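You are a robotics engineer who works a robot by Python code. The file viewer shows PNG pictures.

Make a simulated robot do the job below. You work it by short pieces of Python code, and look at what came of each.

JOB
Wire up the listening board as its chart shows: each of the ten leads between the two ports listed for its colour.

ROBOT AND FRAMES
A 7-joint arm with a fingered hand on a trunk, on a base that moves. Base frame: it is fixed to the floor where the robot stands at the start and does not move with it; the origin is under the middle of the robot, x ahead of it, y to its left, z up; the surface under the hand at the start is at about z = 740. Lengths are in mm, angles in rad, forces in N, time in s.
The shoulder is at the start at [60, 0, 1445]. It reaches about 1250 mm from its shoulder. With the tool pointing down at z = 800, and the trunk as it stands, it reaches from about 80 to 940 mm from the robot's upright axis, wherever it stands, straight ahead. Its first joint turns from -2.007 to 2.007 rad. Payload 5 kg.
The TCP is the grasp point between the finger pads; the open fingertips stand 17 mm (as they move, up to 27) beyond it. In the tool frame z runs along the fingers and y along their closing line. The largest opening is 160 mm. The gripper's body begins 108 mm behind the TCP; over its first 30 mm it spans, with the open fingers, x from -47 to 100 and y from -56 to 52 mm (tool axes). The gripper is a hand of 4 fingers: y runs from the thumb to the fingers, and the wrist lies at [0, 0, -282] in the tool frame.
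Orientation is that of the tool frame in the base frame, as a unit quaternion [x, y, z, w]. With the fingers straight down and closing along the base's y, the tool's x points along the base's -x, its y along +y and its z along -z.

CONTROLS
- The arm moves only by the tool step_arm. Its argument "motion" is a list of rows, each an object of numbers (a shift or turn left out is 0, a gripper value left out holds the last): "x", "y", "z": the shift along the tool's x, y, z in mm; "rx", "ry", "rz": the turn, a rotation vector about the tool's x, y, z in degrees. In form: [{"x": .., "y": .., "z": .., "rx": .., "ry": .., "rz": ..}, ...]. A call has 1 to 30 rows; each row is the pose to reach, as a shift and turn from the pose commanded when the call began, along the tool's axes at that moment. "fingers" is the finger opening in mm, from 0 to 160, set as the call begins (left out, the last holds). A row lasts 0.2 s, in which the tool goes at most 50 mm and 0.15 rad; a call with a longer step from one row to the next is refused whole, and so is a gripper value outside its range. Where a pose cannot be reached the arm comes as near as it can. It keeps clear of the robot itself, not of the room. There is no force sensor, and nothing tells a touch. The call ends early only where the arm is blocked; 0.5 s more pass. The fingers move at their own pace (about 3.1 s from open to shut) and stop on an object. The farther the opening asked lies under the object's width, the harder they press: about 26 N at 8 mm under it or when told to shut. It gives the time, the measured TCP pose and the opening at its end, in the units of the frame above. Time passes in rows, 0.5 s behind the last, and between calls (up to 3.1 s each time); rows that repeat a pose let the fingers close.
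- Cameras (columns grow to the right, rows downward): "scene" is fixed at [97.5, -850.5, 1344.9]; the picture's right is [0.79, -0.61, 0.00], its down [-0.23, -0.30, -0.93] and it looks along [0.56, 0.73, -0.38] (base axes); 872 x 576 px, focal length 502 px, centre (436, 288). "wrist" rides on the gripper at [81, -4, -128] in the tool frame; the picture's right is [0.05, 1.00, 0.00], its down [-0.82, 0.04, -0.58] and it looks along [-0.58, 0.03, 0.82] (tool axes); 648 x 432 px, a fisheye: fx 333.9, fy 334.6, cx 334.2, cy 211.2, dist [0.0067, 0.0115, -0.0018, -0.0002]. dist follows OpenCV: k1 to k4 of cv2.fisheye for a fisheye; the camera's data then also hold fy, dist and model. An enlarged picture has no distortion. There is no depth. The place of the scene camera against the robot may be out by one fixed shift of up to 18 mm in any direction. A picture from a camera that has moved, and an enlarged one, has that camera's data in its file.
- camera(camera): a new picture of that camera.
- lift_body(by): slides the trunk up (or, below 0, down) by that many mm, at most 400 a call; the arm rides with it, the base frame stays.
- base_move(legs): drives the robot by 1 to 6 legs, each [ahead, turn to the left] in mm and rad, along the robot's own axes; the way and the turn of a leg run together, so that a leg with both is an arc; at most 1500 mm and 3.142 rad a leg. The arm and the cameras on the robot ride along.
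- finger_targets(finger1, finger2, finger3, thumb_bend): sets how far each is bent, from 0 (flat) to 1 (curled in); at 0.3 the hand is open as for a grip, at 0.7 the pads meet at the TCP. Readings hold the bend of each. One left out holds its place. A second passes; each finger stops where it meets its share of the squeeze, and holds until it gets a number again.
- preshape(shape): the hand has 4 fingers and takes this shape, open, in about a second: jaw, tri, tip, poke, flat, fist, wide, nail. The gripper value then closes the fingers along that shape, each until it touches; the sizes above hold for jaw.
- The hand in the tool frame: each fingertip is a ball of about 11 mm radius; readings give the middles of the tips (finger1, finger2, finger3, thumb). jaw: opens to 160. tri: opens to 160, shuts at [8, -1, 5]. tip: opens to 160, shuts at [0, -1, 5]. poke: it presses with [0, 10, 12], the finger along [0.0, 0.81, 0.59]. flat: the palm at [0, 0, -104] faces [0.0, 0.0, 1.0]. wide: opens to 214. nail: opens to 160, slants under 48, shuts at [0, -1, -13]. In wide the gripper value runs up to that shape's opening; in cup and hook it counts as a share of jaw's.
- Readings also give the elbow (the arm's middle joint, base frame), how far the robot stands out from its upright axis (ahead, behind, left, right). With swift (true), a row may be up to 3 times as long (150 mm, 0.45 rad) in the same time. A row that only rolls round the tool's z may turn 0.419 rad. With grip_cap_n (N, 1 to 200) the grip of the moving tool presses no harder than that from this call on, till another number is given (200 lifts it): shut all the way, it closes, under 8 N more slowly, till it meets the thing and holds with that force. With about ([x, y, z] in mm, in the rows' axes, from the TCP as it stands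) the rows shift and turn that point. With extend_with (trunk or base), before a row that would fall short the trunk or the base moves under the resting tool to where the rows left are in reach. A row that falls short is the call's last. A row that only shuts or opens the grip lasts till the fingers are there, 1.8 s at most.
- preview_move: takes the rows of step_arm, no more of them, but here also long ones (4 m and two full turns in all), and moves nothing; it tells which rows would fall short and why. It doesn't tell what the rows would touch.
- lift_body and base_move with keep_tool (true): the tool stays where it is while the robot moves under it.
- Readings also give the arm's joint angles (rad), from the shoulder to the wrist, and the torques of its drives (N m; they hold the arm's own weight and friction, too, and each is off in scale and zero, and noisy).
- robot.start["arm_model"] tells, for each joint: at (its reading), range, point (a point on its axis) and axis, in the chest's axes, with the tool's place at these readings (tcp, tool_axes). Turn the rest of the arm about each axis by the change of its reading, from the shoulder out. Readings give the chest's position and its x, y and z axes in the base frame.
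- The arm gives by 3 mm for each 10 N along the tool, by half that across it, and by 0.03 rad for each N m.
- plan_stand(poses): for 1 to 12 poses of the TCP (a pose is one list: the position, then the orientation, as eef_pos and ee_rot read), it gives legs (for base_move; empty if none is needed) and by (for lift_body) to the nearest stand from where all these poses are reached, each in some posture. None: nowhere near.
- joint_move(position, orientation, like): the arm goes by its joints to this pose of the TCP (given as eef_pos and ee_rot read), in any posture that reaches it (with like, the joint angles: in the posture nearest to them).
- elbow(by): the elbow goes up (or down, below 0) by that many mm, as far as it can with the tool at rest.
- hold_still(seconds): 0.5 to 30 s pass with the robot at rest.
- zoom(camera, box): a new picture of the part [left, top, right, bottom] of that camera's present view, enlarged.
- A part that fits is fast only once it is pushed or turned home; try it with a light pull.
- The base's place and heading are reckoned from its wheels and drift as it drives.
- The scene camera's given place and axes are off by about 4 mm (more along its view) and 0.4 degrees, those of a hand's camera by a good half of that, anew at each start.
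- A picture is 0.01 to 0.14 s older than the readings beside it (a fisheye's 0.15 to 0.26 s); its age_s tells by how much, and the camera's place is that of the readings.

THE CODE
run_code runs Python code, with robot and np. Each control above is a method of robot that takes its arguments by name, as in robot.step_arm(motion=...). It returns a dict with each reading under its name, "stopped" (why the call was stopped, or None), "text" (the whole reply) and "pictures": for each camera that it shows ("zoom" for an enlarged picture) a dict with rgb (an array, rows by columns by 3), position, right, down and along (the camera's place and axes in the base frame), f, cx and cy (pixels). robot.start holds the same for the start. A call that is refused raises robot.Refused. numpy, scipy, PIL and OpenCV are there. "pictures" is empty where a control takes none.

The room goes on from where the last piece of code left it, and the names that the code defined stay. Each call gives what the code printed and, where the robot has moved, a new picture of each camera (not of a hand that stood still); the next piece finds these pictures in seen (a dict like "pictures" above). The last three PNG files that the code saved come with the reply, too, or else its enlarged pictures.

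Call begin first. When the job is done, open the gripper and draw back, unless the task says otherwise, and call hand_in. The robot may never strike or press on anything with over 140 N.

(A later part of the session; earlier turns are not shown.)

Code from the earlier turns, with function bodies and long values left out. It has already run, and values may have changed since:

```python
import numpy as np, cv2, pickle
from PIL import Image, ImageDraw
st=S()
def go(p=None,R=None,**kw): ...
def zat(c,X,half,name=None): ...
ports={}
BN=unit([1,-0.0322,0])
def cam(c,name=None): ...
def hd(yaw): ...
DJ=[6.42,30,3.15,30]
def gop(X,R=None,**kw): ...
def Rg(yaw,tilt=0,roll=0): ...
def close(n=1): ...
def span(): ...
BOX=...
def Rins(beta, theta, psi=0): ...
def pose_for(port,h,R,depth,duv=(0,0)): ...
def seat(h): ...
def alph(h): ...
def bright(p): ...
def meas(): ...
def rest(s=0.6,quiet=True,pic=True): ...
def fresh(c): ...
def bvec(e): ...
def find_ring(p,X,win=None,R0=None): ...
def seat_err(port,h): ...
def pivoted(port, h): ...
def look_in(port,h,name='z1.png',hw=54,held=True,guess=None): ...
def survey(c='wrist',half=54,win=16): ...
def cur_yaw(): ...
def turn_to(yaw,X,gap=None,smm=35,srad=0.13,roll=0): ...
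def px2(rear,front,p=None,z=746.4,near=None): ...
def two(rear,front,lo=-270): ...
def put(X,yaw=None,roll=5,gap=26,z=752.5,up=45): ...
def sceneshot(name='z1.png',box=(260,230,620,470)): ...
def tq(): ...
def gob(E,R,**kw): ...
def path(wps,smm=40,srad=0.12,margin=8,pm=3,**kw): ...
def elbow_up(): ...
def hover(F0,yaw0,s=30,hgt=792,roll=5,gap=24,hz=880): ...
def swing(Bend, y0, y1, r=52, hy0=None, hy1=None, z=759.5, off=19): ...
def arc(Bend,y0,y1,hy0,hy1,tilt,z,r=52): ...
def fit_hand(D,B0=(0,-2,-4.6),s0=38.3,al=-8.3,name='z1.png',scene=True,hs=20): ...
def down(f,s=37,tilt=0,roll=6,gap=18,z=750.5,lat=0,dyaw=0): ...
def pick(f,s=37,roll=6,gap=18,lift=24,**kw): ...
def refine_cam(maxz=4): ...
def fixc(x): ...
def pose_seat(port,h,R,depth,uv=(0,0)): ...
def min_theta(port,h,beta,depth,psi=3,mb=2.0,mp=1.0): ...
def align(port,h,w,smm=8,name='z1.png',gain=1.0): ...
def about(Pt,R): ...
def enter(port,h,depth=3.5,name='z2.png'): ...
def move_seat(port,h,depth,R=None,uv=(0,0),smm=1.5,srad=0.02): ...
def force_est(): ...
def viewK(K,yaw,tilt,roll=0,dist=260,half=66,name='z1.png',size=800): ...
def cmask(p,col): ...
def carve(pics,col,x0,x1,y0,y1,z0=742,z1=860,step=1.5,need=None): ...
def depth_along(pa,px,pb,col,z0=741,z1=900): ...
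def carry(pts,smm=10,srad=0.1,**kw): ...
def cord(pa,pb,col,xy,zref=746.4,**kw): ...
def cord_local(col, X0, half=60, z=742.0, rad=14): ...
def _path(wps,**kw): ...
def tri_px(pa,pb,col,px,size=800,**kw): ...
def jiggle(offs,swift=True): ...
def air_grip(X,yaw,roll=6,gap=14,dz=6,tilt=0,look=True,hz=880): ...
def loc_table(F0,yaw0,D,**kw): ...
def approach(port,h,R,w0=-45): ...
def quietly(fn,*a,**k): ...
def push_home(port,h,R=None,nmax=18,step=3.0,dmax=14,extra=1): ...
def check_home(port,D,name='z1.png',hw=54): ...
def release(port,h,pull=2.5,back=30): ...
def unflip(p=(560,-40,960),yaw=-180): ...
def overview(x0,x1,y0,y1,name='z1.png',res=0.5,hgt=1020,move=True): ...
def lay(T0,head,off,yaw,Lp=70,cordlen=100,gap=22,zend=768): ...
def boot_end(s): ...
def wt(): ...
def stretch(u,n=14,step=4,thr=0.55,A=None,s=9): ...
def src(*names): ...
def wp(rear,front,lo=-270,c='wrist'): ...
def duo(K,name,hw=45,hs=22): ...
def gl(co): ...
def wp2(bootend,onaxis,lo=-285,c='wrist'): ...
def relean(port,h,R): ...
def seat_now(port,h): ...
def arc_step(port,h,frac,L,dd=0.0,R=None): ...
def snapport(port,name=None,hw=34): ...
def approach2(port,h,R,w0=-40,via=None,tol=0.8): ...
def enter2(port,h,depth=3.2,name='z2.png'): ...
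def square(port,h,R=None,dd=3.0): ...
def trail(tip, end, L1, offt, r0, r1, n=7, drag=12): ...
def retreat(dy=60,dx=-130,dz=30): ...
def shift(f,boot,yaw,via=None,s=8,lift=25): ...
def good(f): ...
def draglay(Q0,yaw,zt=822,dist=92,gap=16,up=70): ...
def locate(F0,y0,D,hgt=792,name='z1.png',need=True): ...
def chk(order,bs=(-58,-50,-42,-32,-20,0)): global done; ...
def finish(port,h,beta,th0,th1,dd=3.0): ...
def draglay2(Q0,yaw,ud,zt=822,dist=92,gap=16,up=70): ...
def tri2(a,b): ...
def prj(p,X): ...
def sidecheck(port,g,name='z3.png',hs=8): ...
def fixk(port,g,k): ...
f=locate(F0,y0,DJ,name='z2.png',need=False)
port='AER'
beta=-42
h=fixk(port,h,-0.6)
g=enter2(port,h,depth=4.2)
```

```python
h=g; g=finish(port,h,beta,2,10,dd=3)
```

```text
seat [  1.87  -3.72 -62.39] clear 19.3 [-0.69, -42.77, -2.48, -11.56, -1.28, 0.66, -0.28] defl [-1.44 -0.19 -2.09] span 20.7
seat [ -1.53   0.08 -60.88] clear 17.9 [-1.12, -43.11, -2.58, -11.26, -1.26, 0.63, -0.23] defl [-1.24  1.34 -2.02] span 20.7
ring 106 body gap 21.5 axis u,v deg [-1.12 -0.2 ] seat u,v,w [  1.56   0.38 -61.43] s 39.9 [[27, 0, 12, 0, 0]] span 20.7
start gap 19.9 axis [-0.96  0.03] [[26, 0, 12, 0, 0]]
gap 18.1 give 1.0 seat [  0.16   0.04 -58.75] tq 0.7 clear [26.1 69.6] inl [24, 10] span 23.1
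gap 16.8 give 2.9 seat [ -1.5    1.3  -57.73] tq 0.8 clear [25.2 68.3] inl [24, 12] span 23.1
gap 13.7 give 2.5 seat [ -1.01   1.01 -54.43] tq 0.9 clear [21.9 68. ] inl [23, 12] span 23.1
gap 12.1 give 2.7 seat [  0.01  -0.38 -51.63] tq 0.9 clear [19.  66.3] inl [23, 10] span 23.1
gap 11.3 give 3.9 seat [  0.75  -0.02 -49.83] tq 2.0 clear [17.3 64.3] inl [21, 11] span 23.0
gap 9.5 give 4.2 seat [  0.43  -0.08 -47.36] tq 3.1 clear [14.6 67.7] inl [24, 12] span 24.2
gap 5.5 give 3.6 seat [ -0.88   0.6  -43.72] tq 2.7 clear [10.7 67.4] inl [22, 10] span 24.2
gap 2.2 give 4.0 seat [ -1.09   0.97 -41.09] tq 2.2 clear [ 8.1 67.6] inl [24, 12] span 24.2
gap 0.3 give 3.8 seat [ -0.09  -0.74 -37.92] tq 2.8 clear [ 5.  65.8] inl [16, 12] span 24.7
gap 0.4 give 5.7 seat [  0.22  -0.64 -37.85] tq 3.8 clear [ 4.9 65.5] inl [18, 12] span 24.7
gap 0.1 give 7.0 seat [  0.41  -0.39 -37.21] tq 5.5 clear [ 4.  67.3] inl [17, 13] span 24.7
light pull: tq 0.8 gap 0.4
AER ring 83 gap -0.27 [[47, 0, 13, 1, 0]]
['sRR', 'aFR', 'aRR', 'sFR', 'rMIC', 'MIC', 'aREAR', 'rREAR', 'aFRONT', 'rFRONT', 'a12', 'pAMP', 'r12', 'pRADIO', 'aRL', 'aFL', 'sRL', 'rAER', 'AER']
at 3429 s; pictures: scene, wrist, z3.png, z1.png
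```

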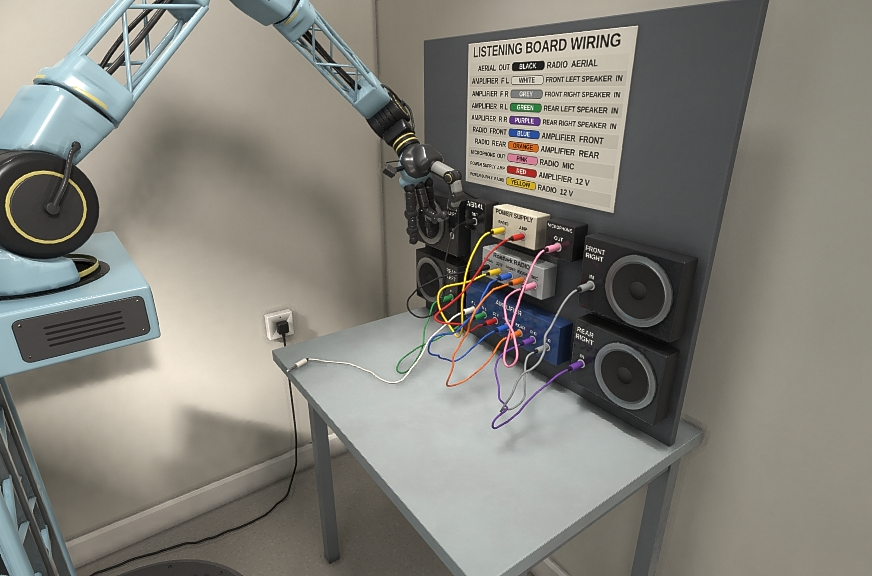

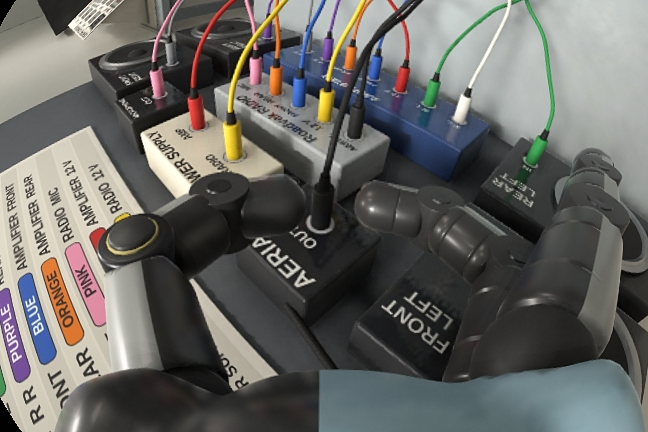

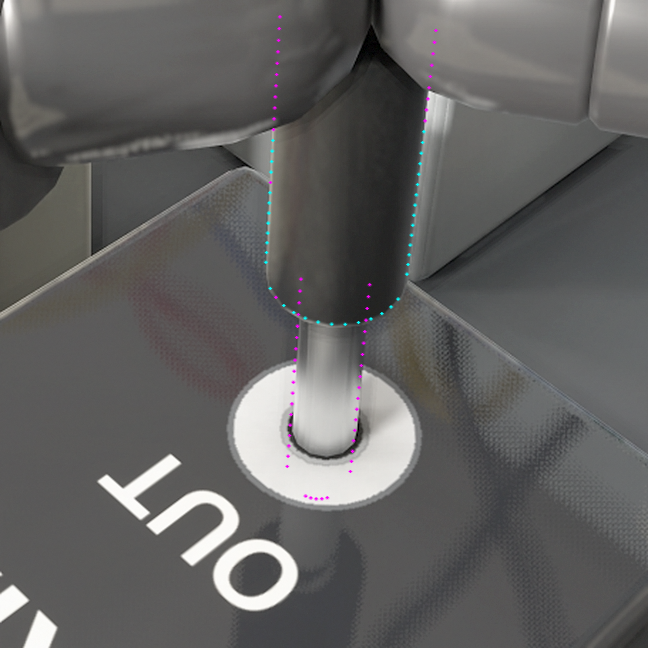

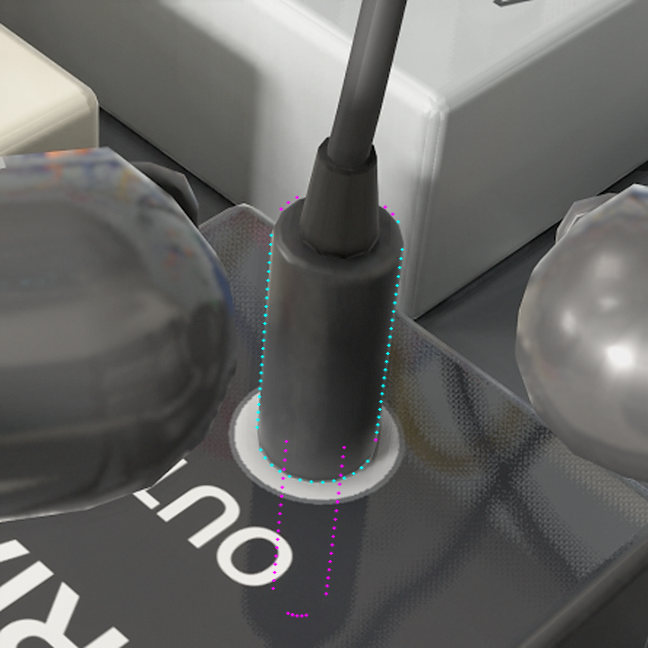

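```python
retreat(dy=60,dx=-140,dz=30)
turn_to(-80,[560,140,1020],24); turn_to(-163,[490,160,920],24)
F0,y0=two((496,168),(458,156),lo=-270)
f=locate(F0,y0,DJ,name='z2.png',need=False)
```

```text
q [-0.6, 0.827, -0.197, 2.279, 0.827, 0.082, 0.908]
[461.28 159.03 746.4 ] -158.8 [[48, 28, 13, 1, 5]]
at 3440 s; pictures: scene, wrist, z1.png, z2.png
```

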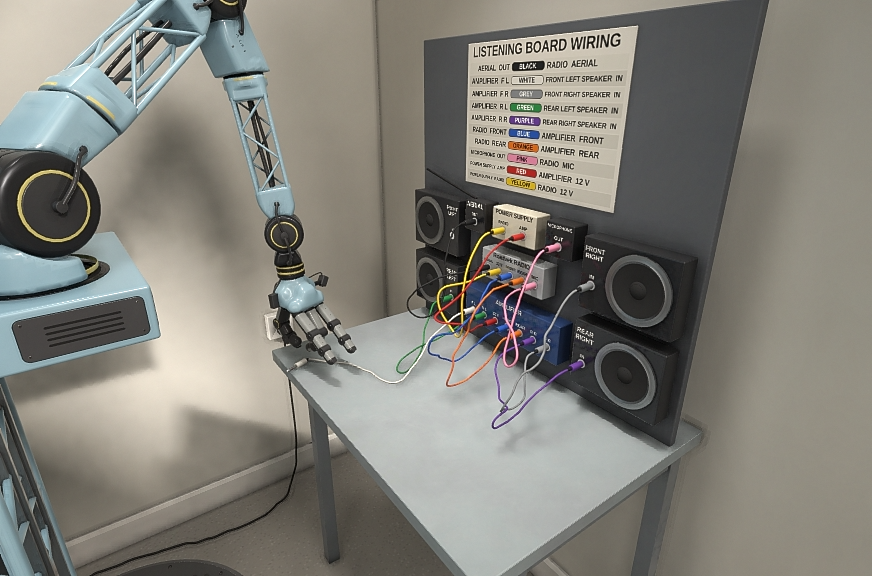

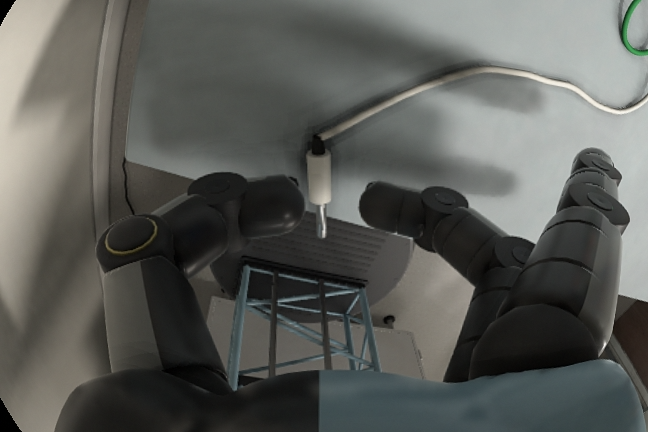

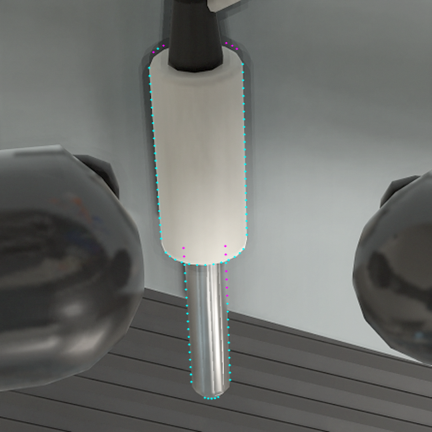

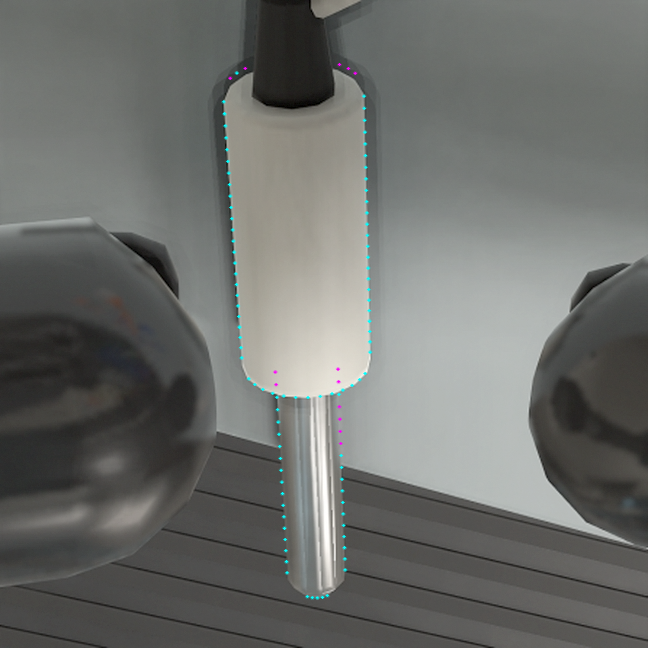

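```python
down(f,s=10,gap=19,z=752.5,tilt=5); print(st.last['joint angles']); close(1)
go(st.p+[0,0,25],smm=8,quiet=True); print(span())
Xb=np.array([615,168,0])+30*hd(-280)
carry([([520,185,780],(-185,4,5)),([575,200,780],(-230,3,5)),(Xb+[0,0,780],(-280,0,5))],smm=12); print(st.last['joint angles'])
put(Xb[:2],yaw=-280,up=70)
```

```text
down err along -0.5 left -1.8 z -1.0 tips z [765.07 752.89 769.89 750.88] gap 18.7
[-0.667, 0.932, -0.246, 2.225, 0.803, 0.148, 0.909]
closed gap 7.0 span 28.2 [  0.1  12.2 -13.2] [ -0.3 -16.  -15.1]
28.4
[-0.899, 1.129, -0.745, 1.888, 1.204, 0.778, 2.709]
at 3458 s; pictures: scene, wrist
```

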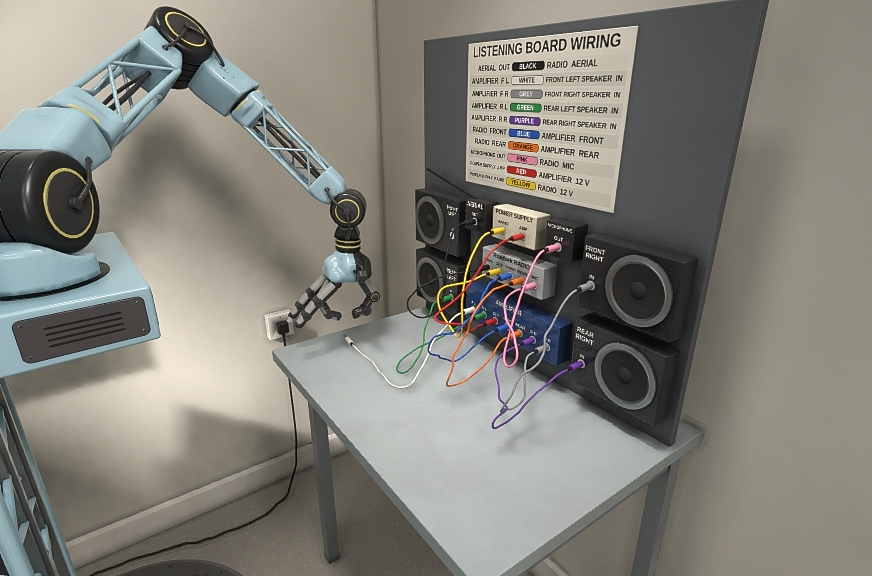

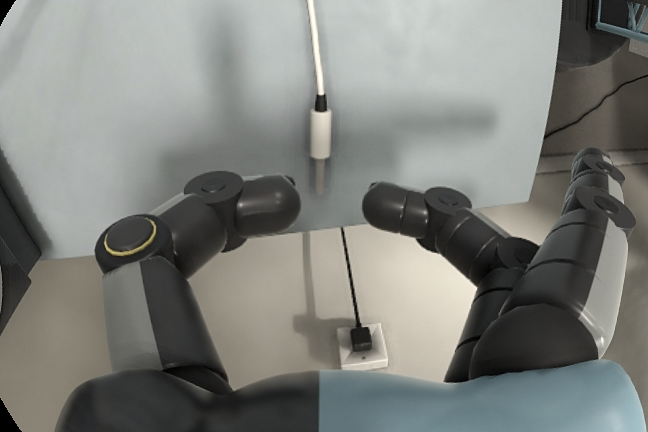

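```python
F0,y0=wp2((321,96),(320,190),lo=-180)
go(st.p+[0,0,80],quiet=True)
turn_to(-180,[600,200,920],24); turn_to(-60,[600,200,920],24); turn_to(30,[610,200,910],24); turn_to(y0,[615,190,890],24); print(st.last['joint angles'])
f=locate(F0,y0,DJ,name='z2.png')
pick(f,s=36.5,gap=18)
carry([([630,175,850],(60,0,0)),([655,165,940],(15,-5,-5)),([690,140,1010],(-35,-5,-12))],smm=13); rest(1.0)
h=fit_hand(DJ,s0=39,B0=(0,-3,-3.8))
port='sFL'
for beta in (-10,-20,-32,-42):
    print(port,beta,[min_theta(port,h,beta,d) for d in (5,15,31)])
```

```text
F [623.25 209.24 746.4 ] yaw 81.52157500407463
[0.056, 0.77, 0.483, 2.014, -0.703, 0.529, -2.054]
q [0.056, 0.967, 0.442, 1.916, -0.733, 0.504, -2.094]
[620.82 207.63 746.39] 81.1 [[48, 32, 13, 0, 5]]
down err along 1.0 left -0.5 z 0.1 tips z [765.84 753.4  766.4  751.07] gap 17.8
closed gap 1.3 span 23.4 [  0.3   8.8 -11.7] [  0.  -14.6 -14.8]
span 23.7
seat [-2.74 -3.21] s 40.0 alpha -11.0 side 1.1 [[32, 31, 13, 0, 5], [41, 36, 3, 5, 5]] span 21.7
sFL -10 [(np.float64(-5.0), array([  3.7,  17.8, 244.7])), (np.float64(-1.0), array([  4.3,  15.7, 246.3])), (np.float64(12.0), array([  2.1,  14.7, 239.5]))]
sFL -20 [(np.float64(-7.0), array([  4. ,  28.5, 221.7])), (np.float64(-3.0), array([  3.8,  27.4, 223.3])), (np.float64(12.0), array([  2.1,  26.9, 218.1]))]
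sFL -32 [(np.float64(-1.0), array([  2.8,  45.6, 198.8])), (np.float64(0.0), array([  2.2,  43.4, 199.1])), (np.float64(8.0), array([  2.3,  42.5, 196.3]))]
sFL -42 [(np.float64(3.0), array([  3. ,  54.6, 180.5])), (np.float64(7.0), array([  3.6,  52.5, 178.6])), (np.float64(13.0), array([  4.1,  51. , 175.6]))]
at 3488 s; pictures: scene, wrist, z2.png, z1.png
```

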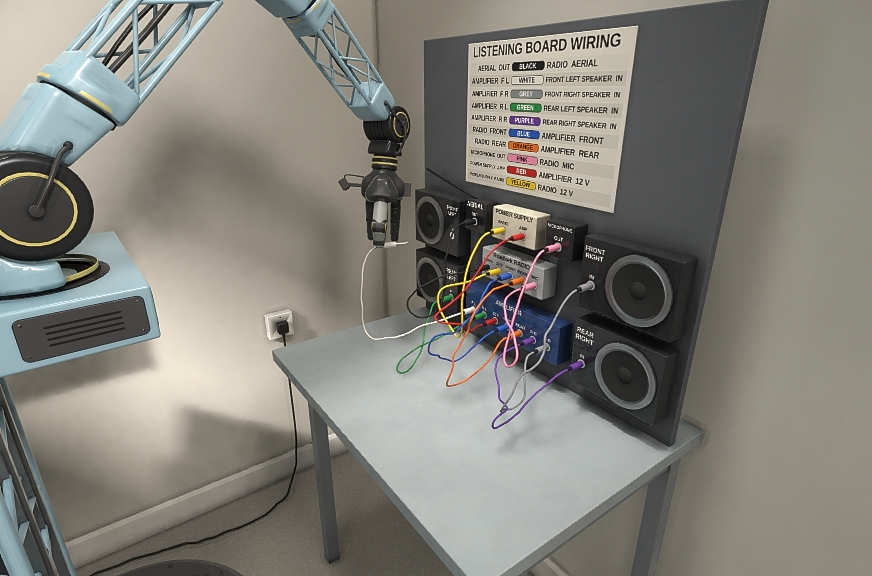

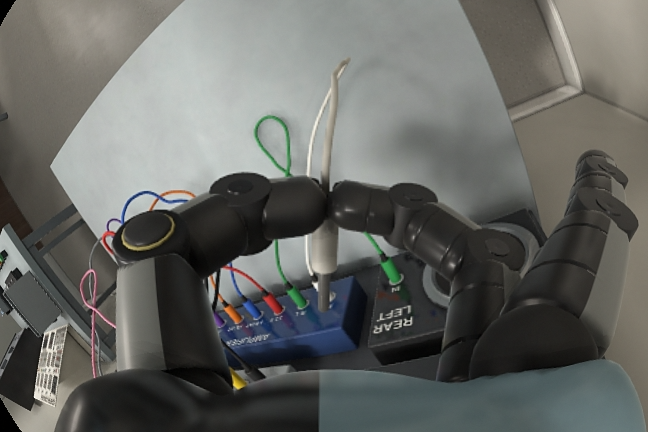

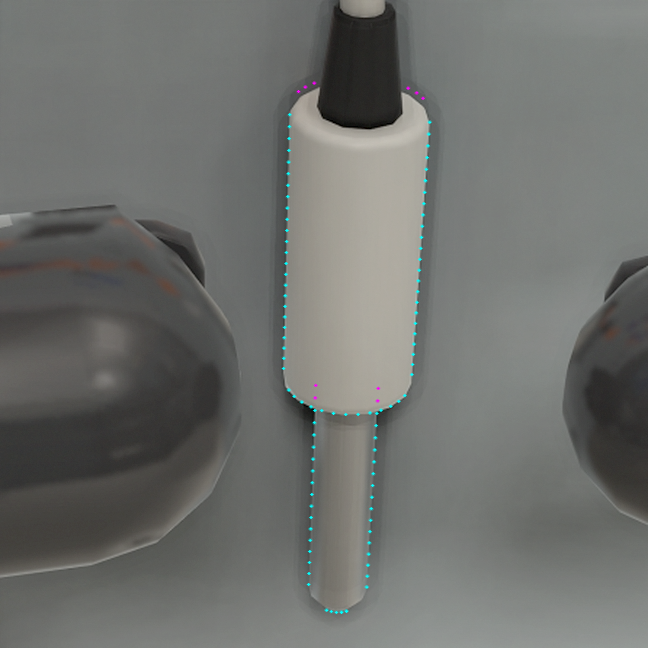

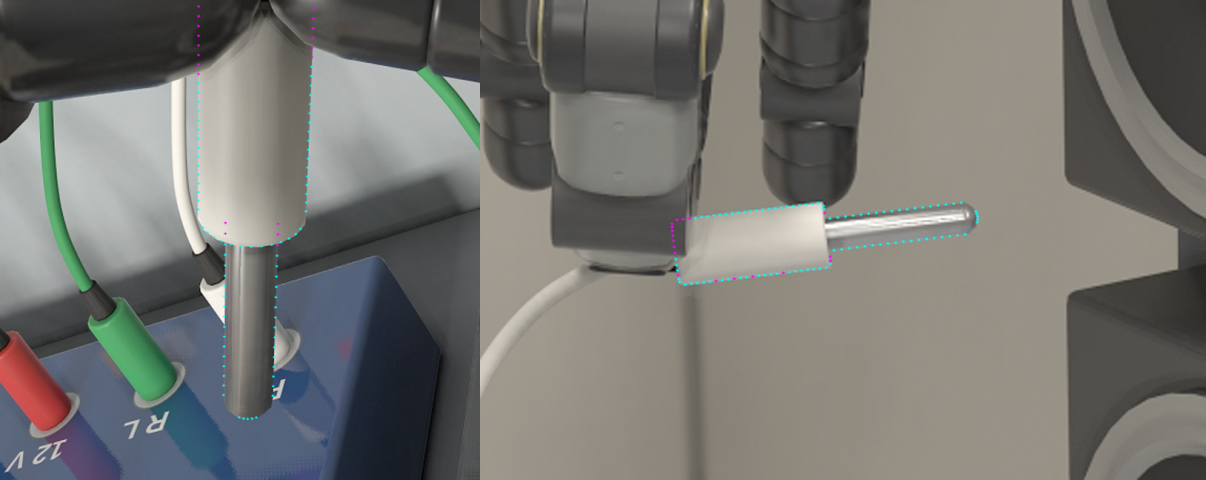

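```python
beta=-30
elbow_up()
h=approach2(port,h,Rins(beta,1.5,3),w0=-25,via=(-25,10,-45))
z=sidecheck(port,h)
```

```text
ring 17.95/120 tip-port u,v,w [  1.02  -2.33 -26.88] axis u,v deg [-9.21  8.97] | seat [-2.7  -3.22] s 40.0 alpha -11.0 side 0.6 shift [ 0.95 -0.13  1.02] [[28, 24, 13, 0, 5]] span 21.7
ring 17.81/116 tip-port u,v,w [  0.05  -0.29 -12.8 ] axis u,v deg [-9.16  9.02] | seat [-2.68 -3.23] s 40.0 alpha -11.0 side 0.6 shift [-0.59  0.24  0.14] [[32, 29, 13, 0, 5]] span 21.7
ring 17.79/105 tip-port u,v,w [ 0.44 -0.32 -3.03] axis u,v deg [-9.12  9.04] | seat [-2.68 -3.22] s 40.0 alpha -11.0 side 0.6 shift [-0.91  0.53  0.07] [[32, 28, 13, 0, 5]] span 21.7
at 3496 s; pictures: scene, wrist, z1.png, z3.png
```

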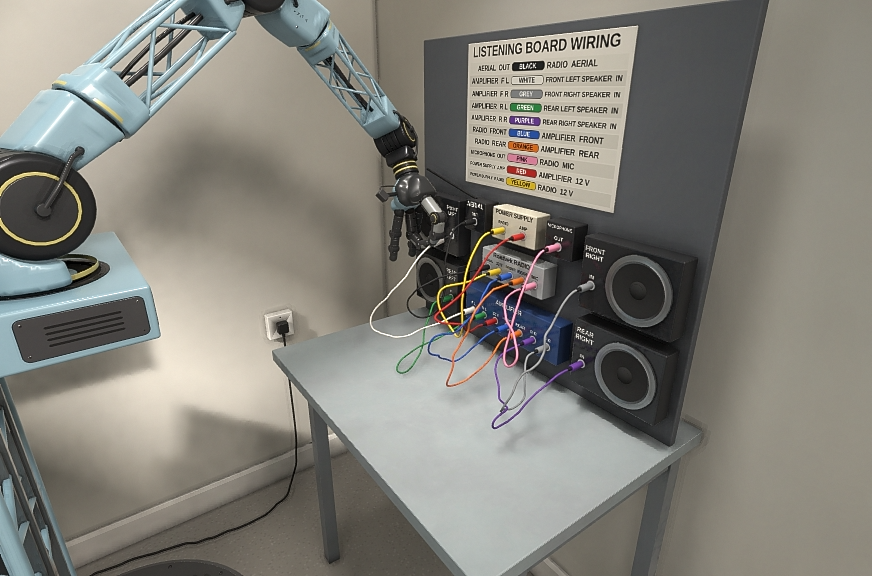

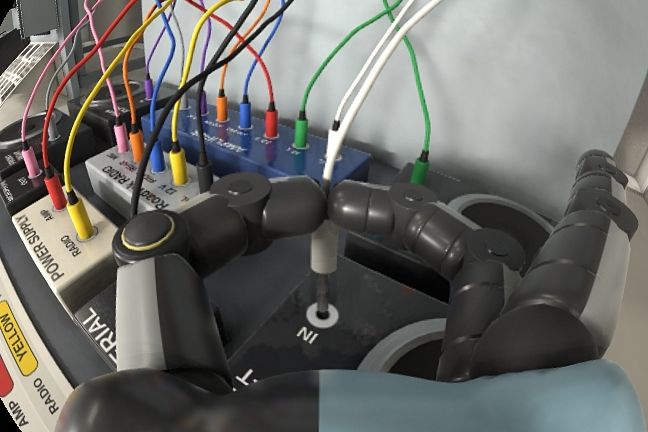

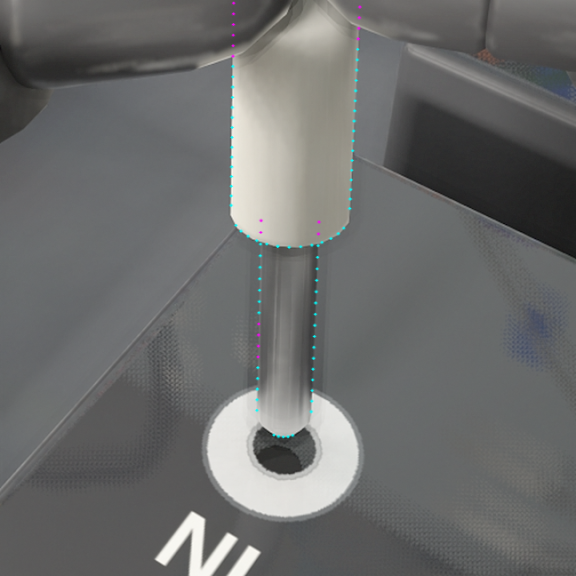

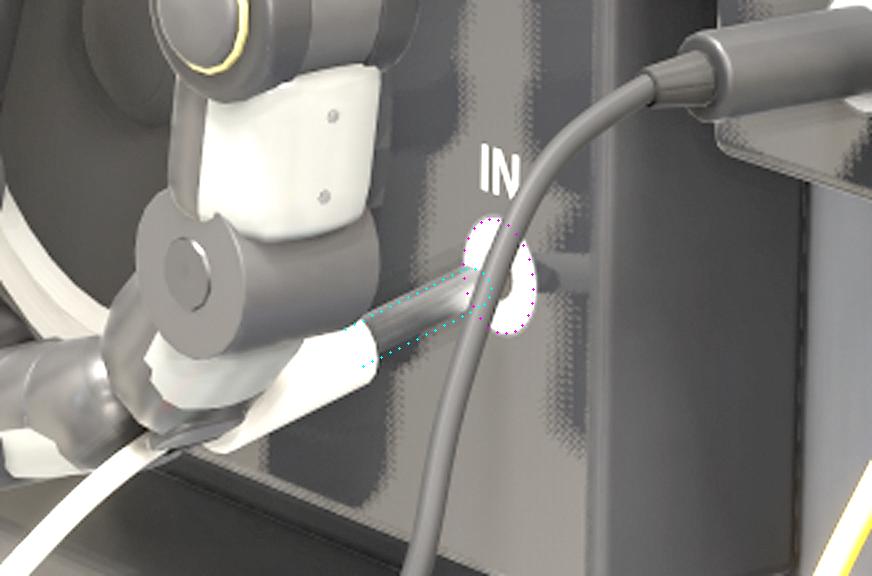

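```python
g=enter2(port,h,depth=4.2)
```

```text
ring 17.82/105 tip-port u,v,w [-1.04  1.32  4.62] axis u,v deg [-8.83  9.09] | seat [-2.64 -3.2 ] s 39.6 alpha -11.0 side 0.3 shift [0.38 0.06 0.22] [[32, 23, 13, 0, 0]] span 21.7
wrist torque change 0.0 clear 2.4
at 3498 s; pictures: scene, wrist, z2.png
```

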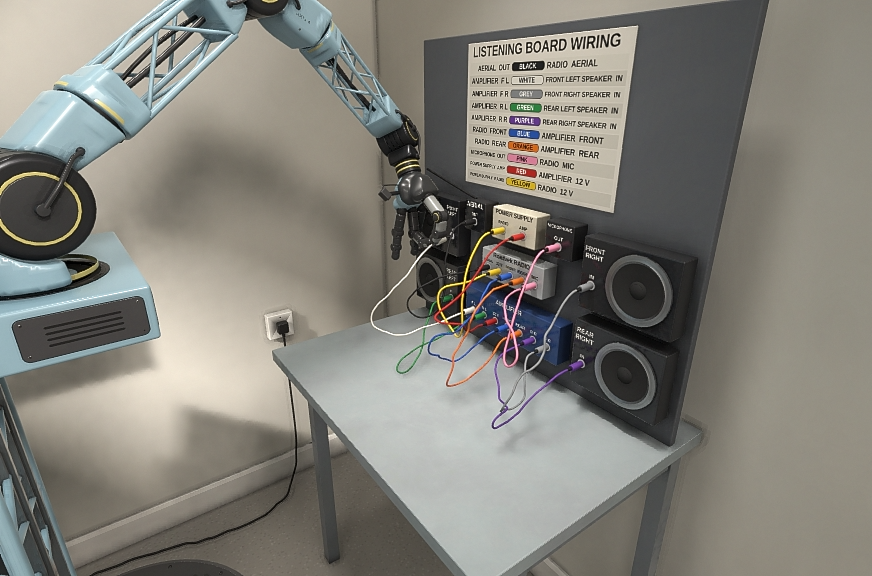

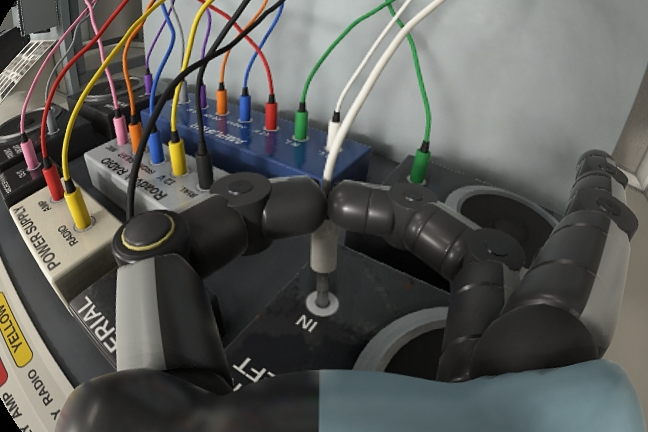

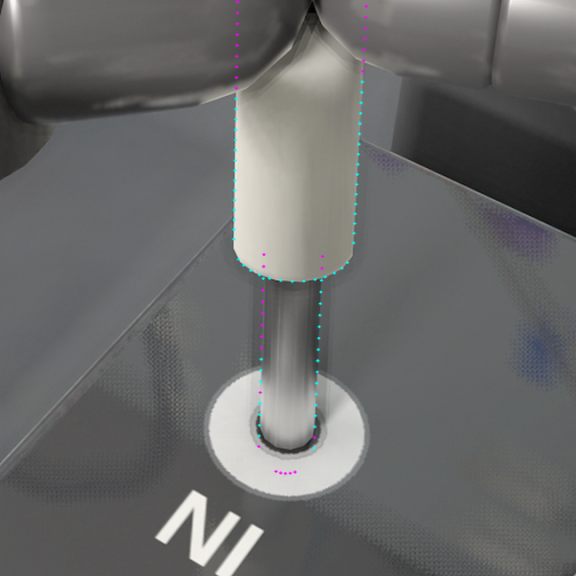

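```python
h=g; g=finish(port,h,beta,5,12.5,dd=3)
```

```text
seat [  5.18  -4.25 -62.89] clear 12.4 [-0.57, -42.72, -0.05, -11.82, -0.94, 0.47, -0.18] defl [-1.76  0.17 -1.95] span 21.5
seat [  1.82  -0.34 -61.82] clear 14.2 [-1.15, -43.1, 0.43, -11.62, -1.05, 0.55, -0.28] defl [-1.92 -1.65 -2.29] span 22.0
ring 105 body gap 21.8 axis u,v deg [-0.43  0.01] seat u,v,w [  0.86  -0.58 -62.05] s 40.3 [[27, 0, 13, 0, 0]] span 22.0
start gap 20.7 axis [ 1.68 -0.87] [[23, 0, 11, 0, 0]]
gap 18.4 give 0.4 seat [ -0.13  -0.31 -59.24] tq 0.8 clear [23.6 44.2] inl [23, 11] span 22.4
gap 17.5 give 0.0 seat [  0.42  -0.31 -55.89] tq 0.7 clear [20.  43.2] inl [20, 12] span 22.5
gap 15.3 give 1.4 seat [ -0.29   0.25 -54.3 ] tq 0.7 clear [18.1 43.3] inl [20, 11] span 22.5
gap 13.3 give 1.2 seat [  0.8    0.54 -51.23] tq 1.4 clear [15.4 40.8] inl [18, 11] span 22.5
gap 11.6 give 2.8 seat [  0.06  -0.01 -49.84] tq 2.5 clear [13.7 41.9] inl [19, 13] span 22.5
gap 11.0 give 5.4 seat [ -0.03   0.66 -49.64] tq 3.7 clear [13.5 41.8] inl [19, 13] span 22.5
gap 9.9 give 7.2 seat [ -0.05   1.1  -48.69] tq 4.7 clear [12.4 41.1] inl [17, 11] span 22.5
gap 5.2 give 3.2 seat [  0.61  -0.42 -41.9 ] tq 3.7 clear [ 6.2 41. ] inl [16, 11] span 22.5
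gap 1.3 give 3.3 seat [ -0.83   0.87 -38.96] tq 3.4 clear [ 4.  41.6] inl [15, 13] span 22.5
gap -0.3 give 4.4 seat [ -0.93   0.61 -37.03] tq 4.7 clear [ 1.7 40.6] inl [15, 11] span 22.5
gap -0.3 give 6.3 seat [ -0.62   0.43 -36.96] tq 5.2 clear [ 1.7 40.2] inl [15, 11] span 22.5
light pull: tq 2.0 gap 0.2
sFL ring 83 gap -0.06 [[48, 0, 8, 5, 0]]
['sRR', 'aFR', 'aRR', 'sFR', 'rMIC', 'MIC', 'aREAR', 'rREAR', 'aFRONT', 'rFRONT', 'a12', 'pAMP', 'r12', 'pRADIO', 'aRL', 'aFL', 'sRL', 'rAER', 'AER', 'sFL']
at 3526 s; pictures: scene, wrist, z3.png, z1.png
```

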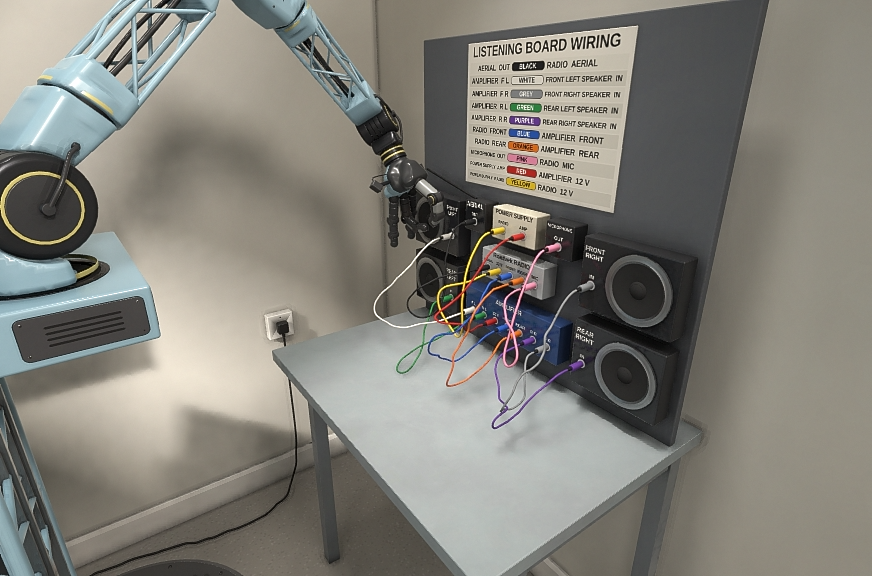

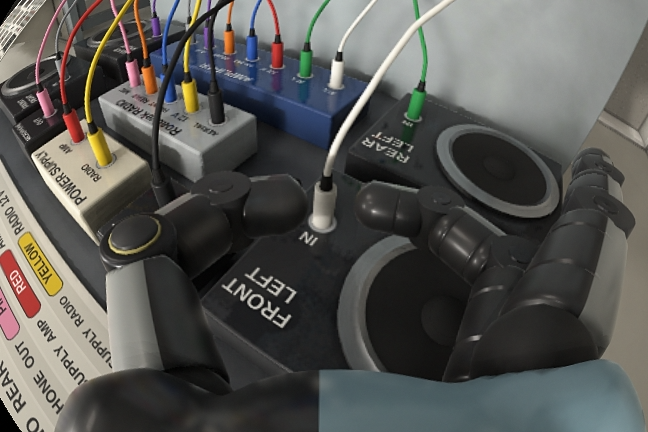

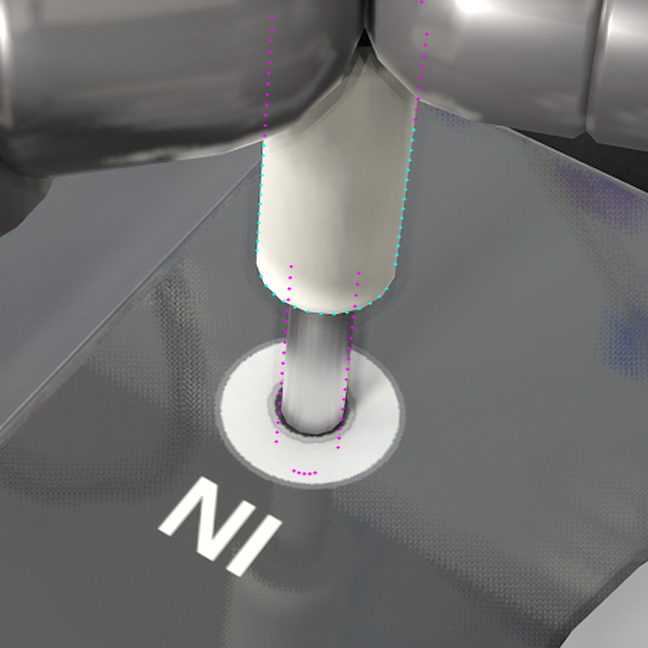

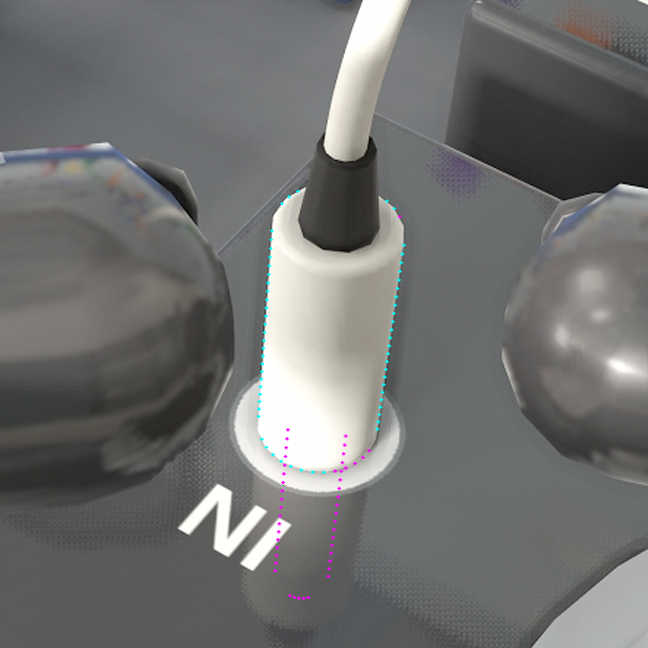

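```python
go(st.p+[-30,30,50],quiet=True,smm=15,margin=3,pm=0); go(st.p+[-110,20,70],quiet=True)
gop([600,120,1200],Rg(0,0,0),quiet=True,fingers=150); rest(1.0)
from PIL import ImageDraw
cam('scene')
tiles=[]
order=['AER','rAER','aFL','sFL','aFR','sFR','aRL','sRL','aRR','sRR','rFRONT','aFRONT','rREAR','aREAR','MIC','rMIC','pAMP','a12','pRADIO','r12']
for n_ in order:
    z=zat('scene',ports[n_]-BN*10,10); c=prj(z,ports[n_]-BN*10); sc=z['f']/np.linalg.norm(ports[n_]-z['position'])
    im=Image.fromarray(bright(z)['rgb']).crop((c[0]-42*sc,c[1]-36*sc,c[0]+38*sc,c[1]+28*sc)).resize((350,280)); ImageDraw.Draw(im).text((4,4),n_,fill=(0,255,0)); tiles.append(np.array(im))
Image.fromarray(np.vstack([np.hstack(tiles[i:i+4]) for i in range(0,12,4)])).save('z1.png')
Image.fromarray(np.vstack([np.hstack(tiles[i:i+4]) for i in range(12,20,4)])).save('z2.png')
sceneshot('z3.png',[420,20,710,215])
```

```text
at 3531 s; pictures: scene, wrist, z1.png, z2.png, z3.png
```

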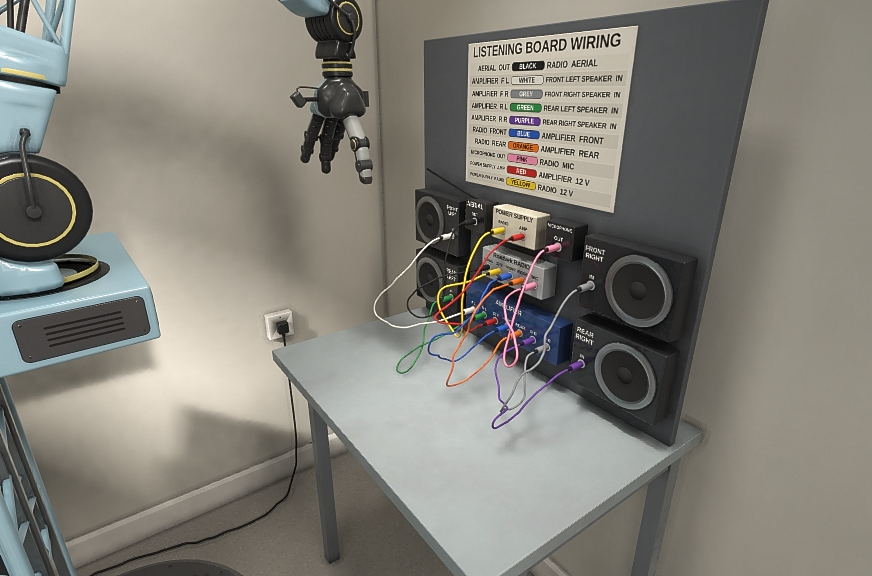

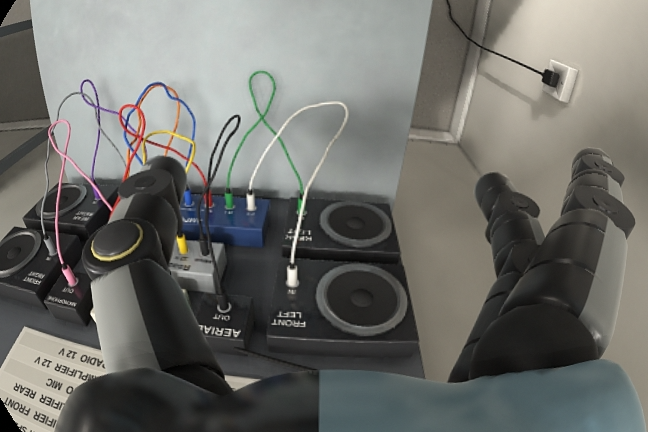

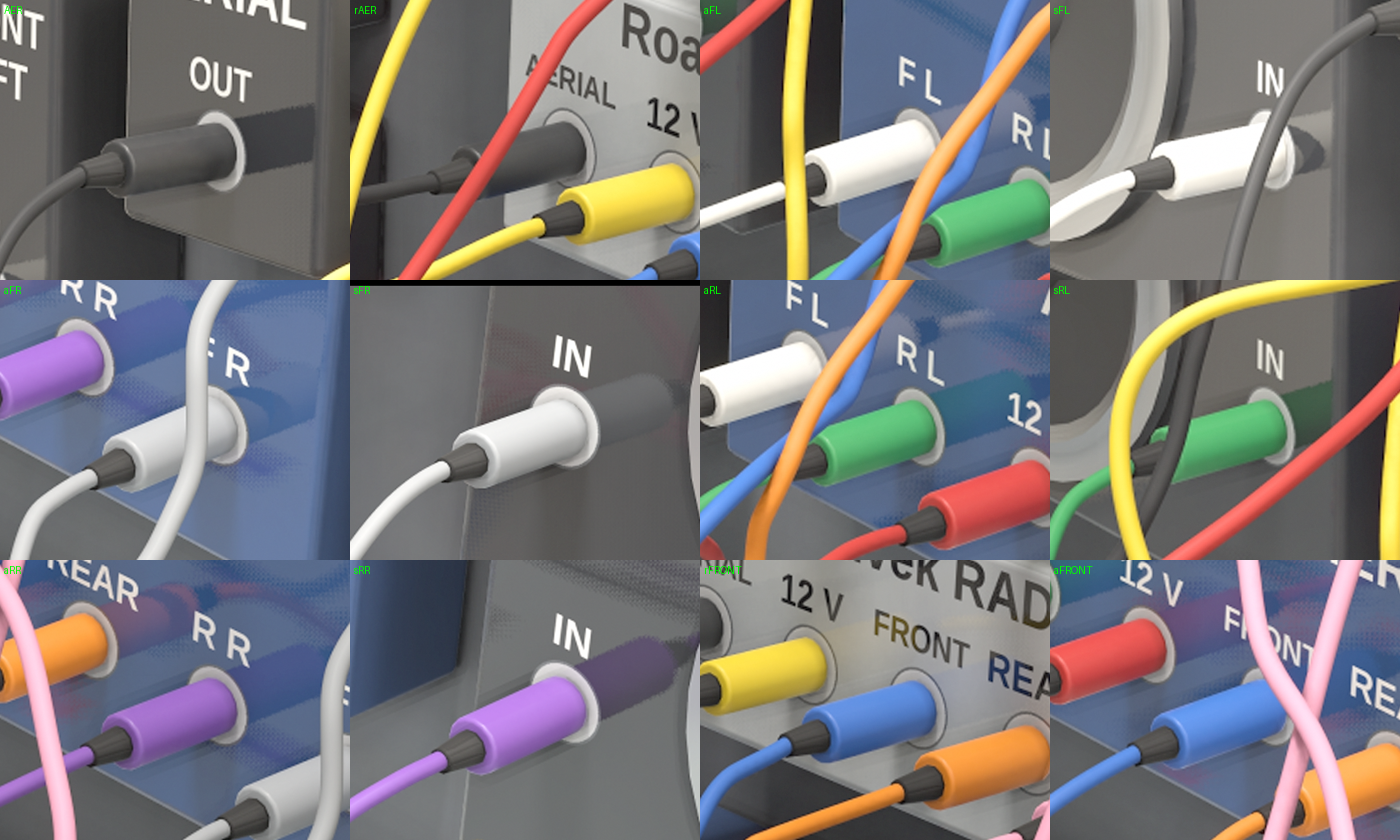

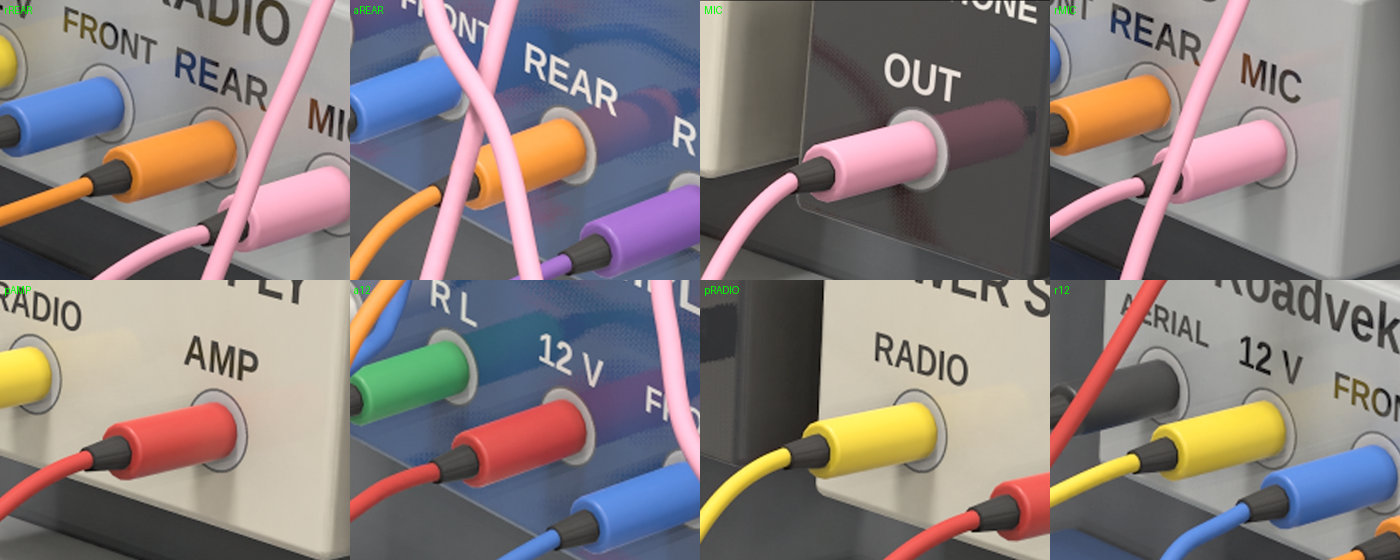

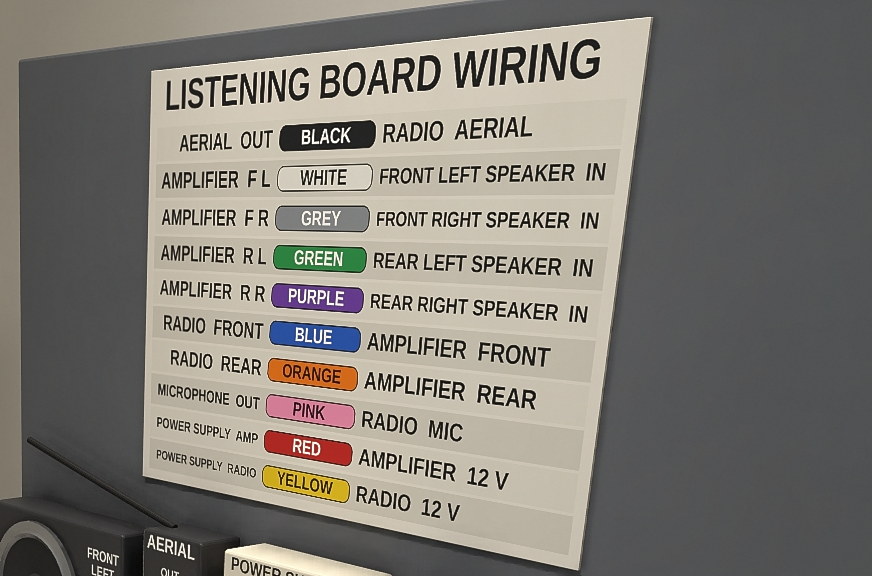

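```python
tl={}
groups={30:['sFL','AER','sRL','aFL','aRL','rAER'],-120:['pRADIO','pAMP','r12','rFRONT','rREAR','a12','aFRONT','aREAR'],-270:['MIC','rMIC','aRR','aFR','sFR','sRR']}
for y_,ns in groups.items():
    gop([745,y_,1165],Rg(0,-3,0),quiet=True,fingers=150); rest(1.0); fresh('wrist')
    for n_ in ns:
        z=zat('wrist',ports[n_]-BN*12,54); c=prj(z,ports[n_]-BN*12); sc=z['f']/np.linalg.norm(ports[n_]-z['position'])
        im=Image.fromarray(bright(z)['rgb']).crop((c[0]-22*sc,c[1]-32*sc,c[0]+22*sc,c[1]+23*sc)).resize((240,300),Image.LANCZOS); ImageDraw.Draw(im).text((4,4),n_,fill=(0,255,0)); tl[n_]=np.array(im)
tiles=[tl[n_] for n_ in order]
Image.fromarray(np.vstack([np.hstack(tiles[i:i+5]) for i in range(0,10,5)])).save('z1.png')
Image.fromarray(np.vstack([np.hstack(tiles[i:i+5]) for i in range(10,20,5)])).save('z2.png')
```

```text
at 3538 s; pictures: scene, wrist, z1.png, z2.png
```

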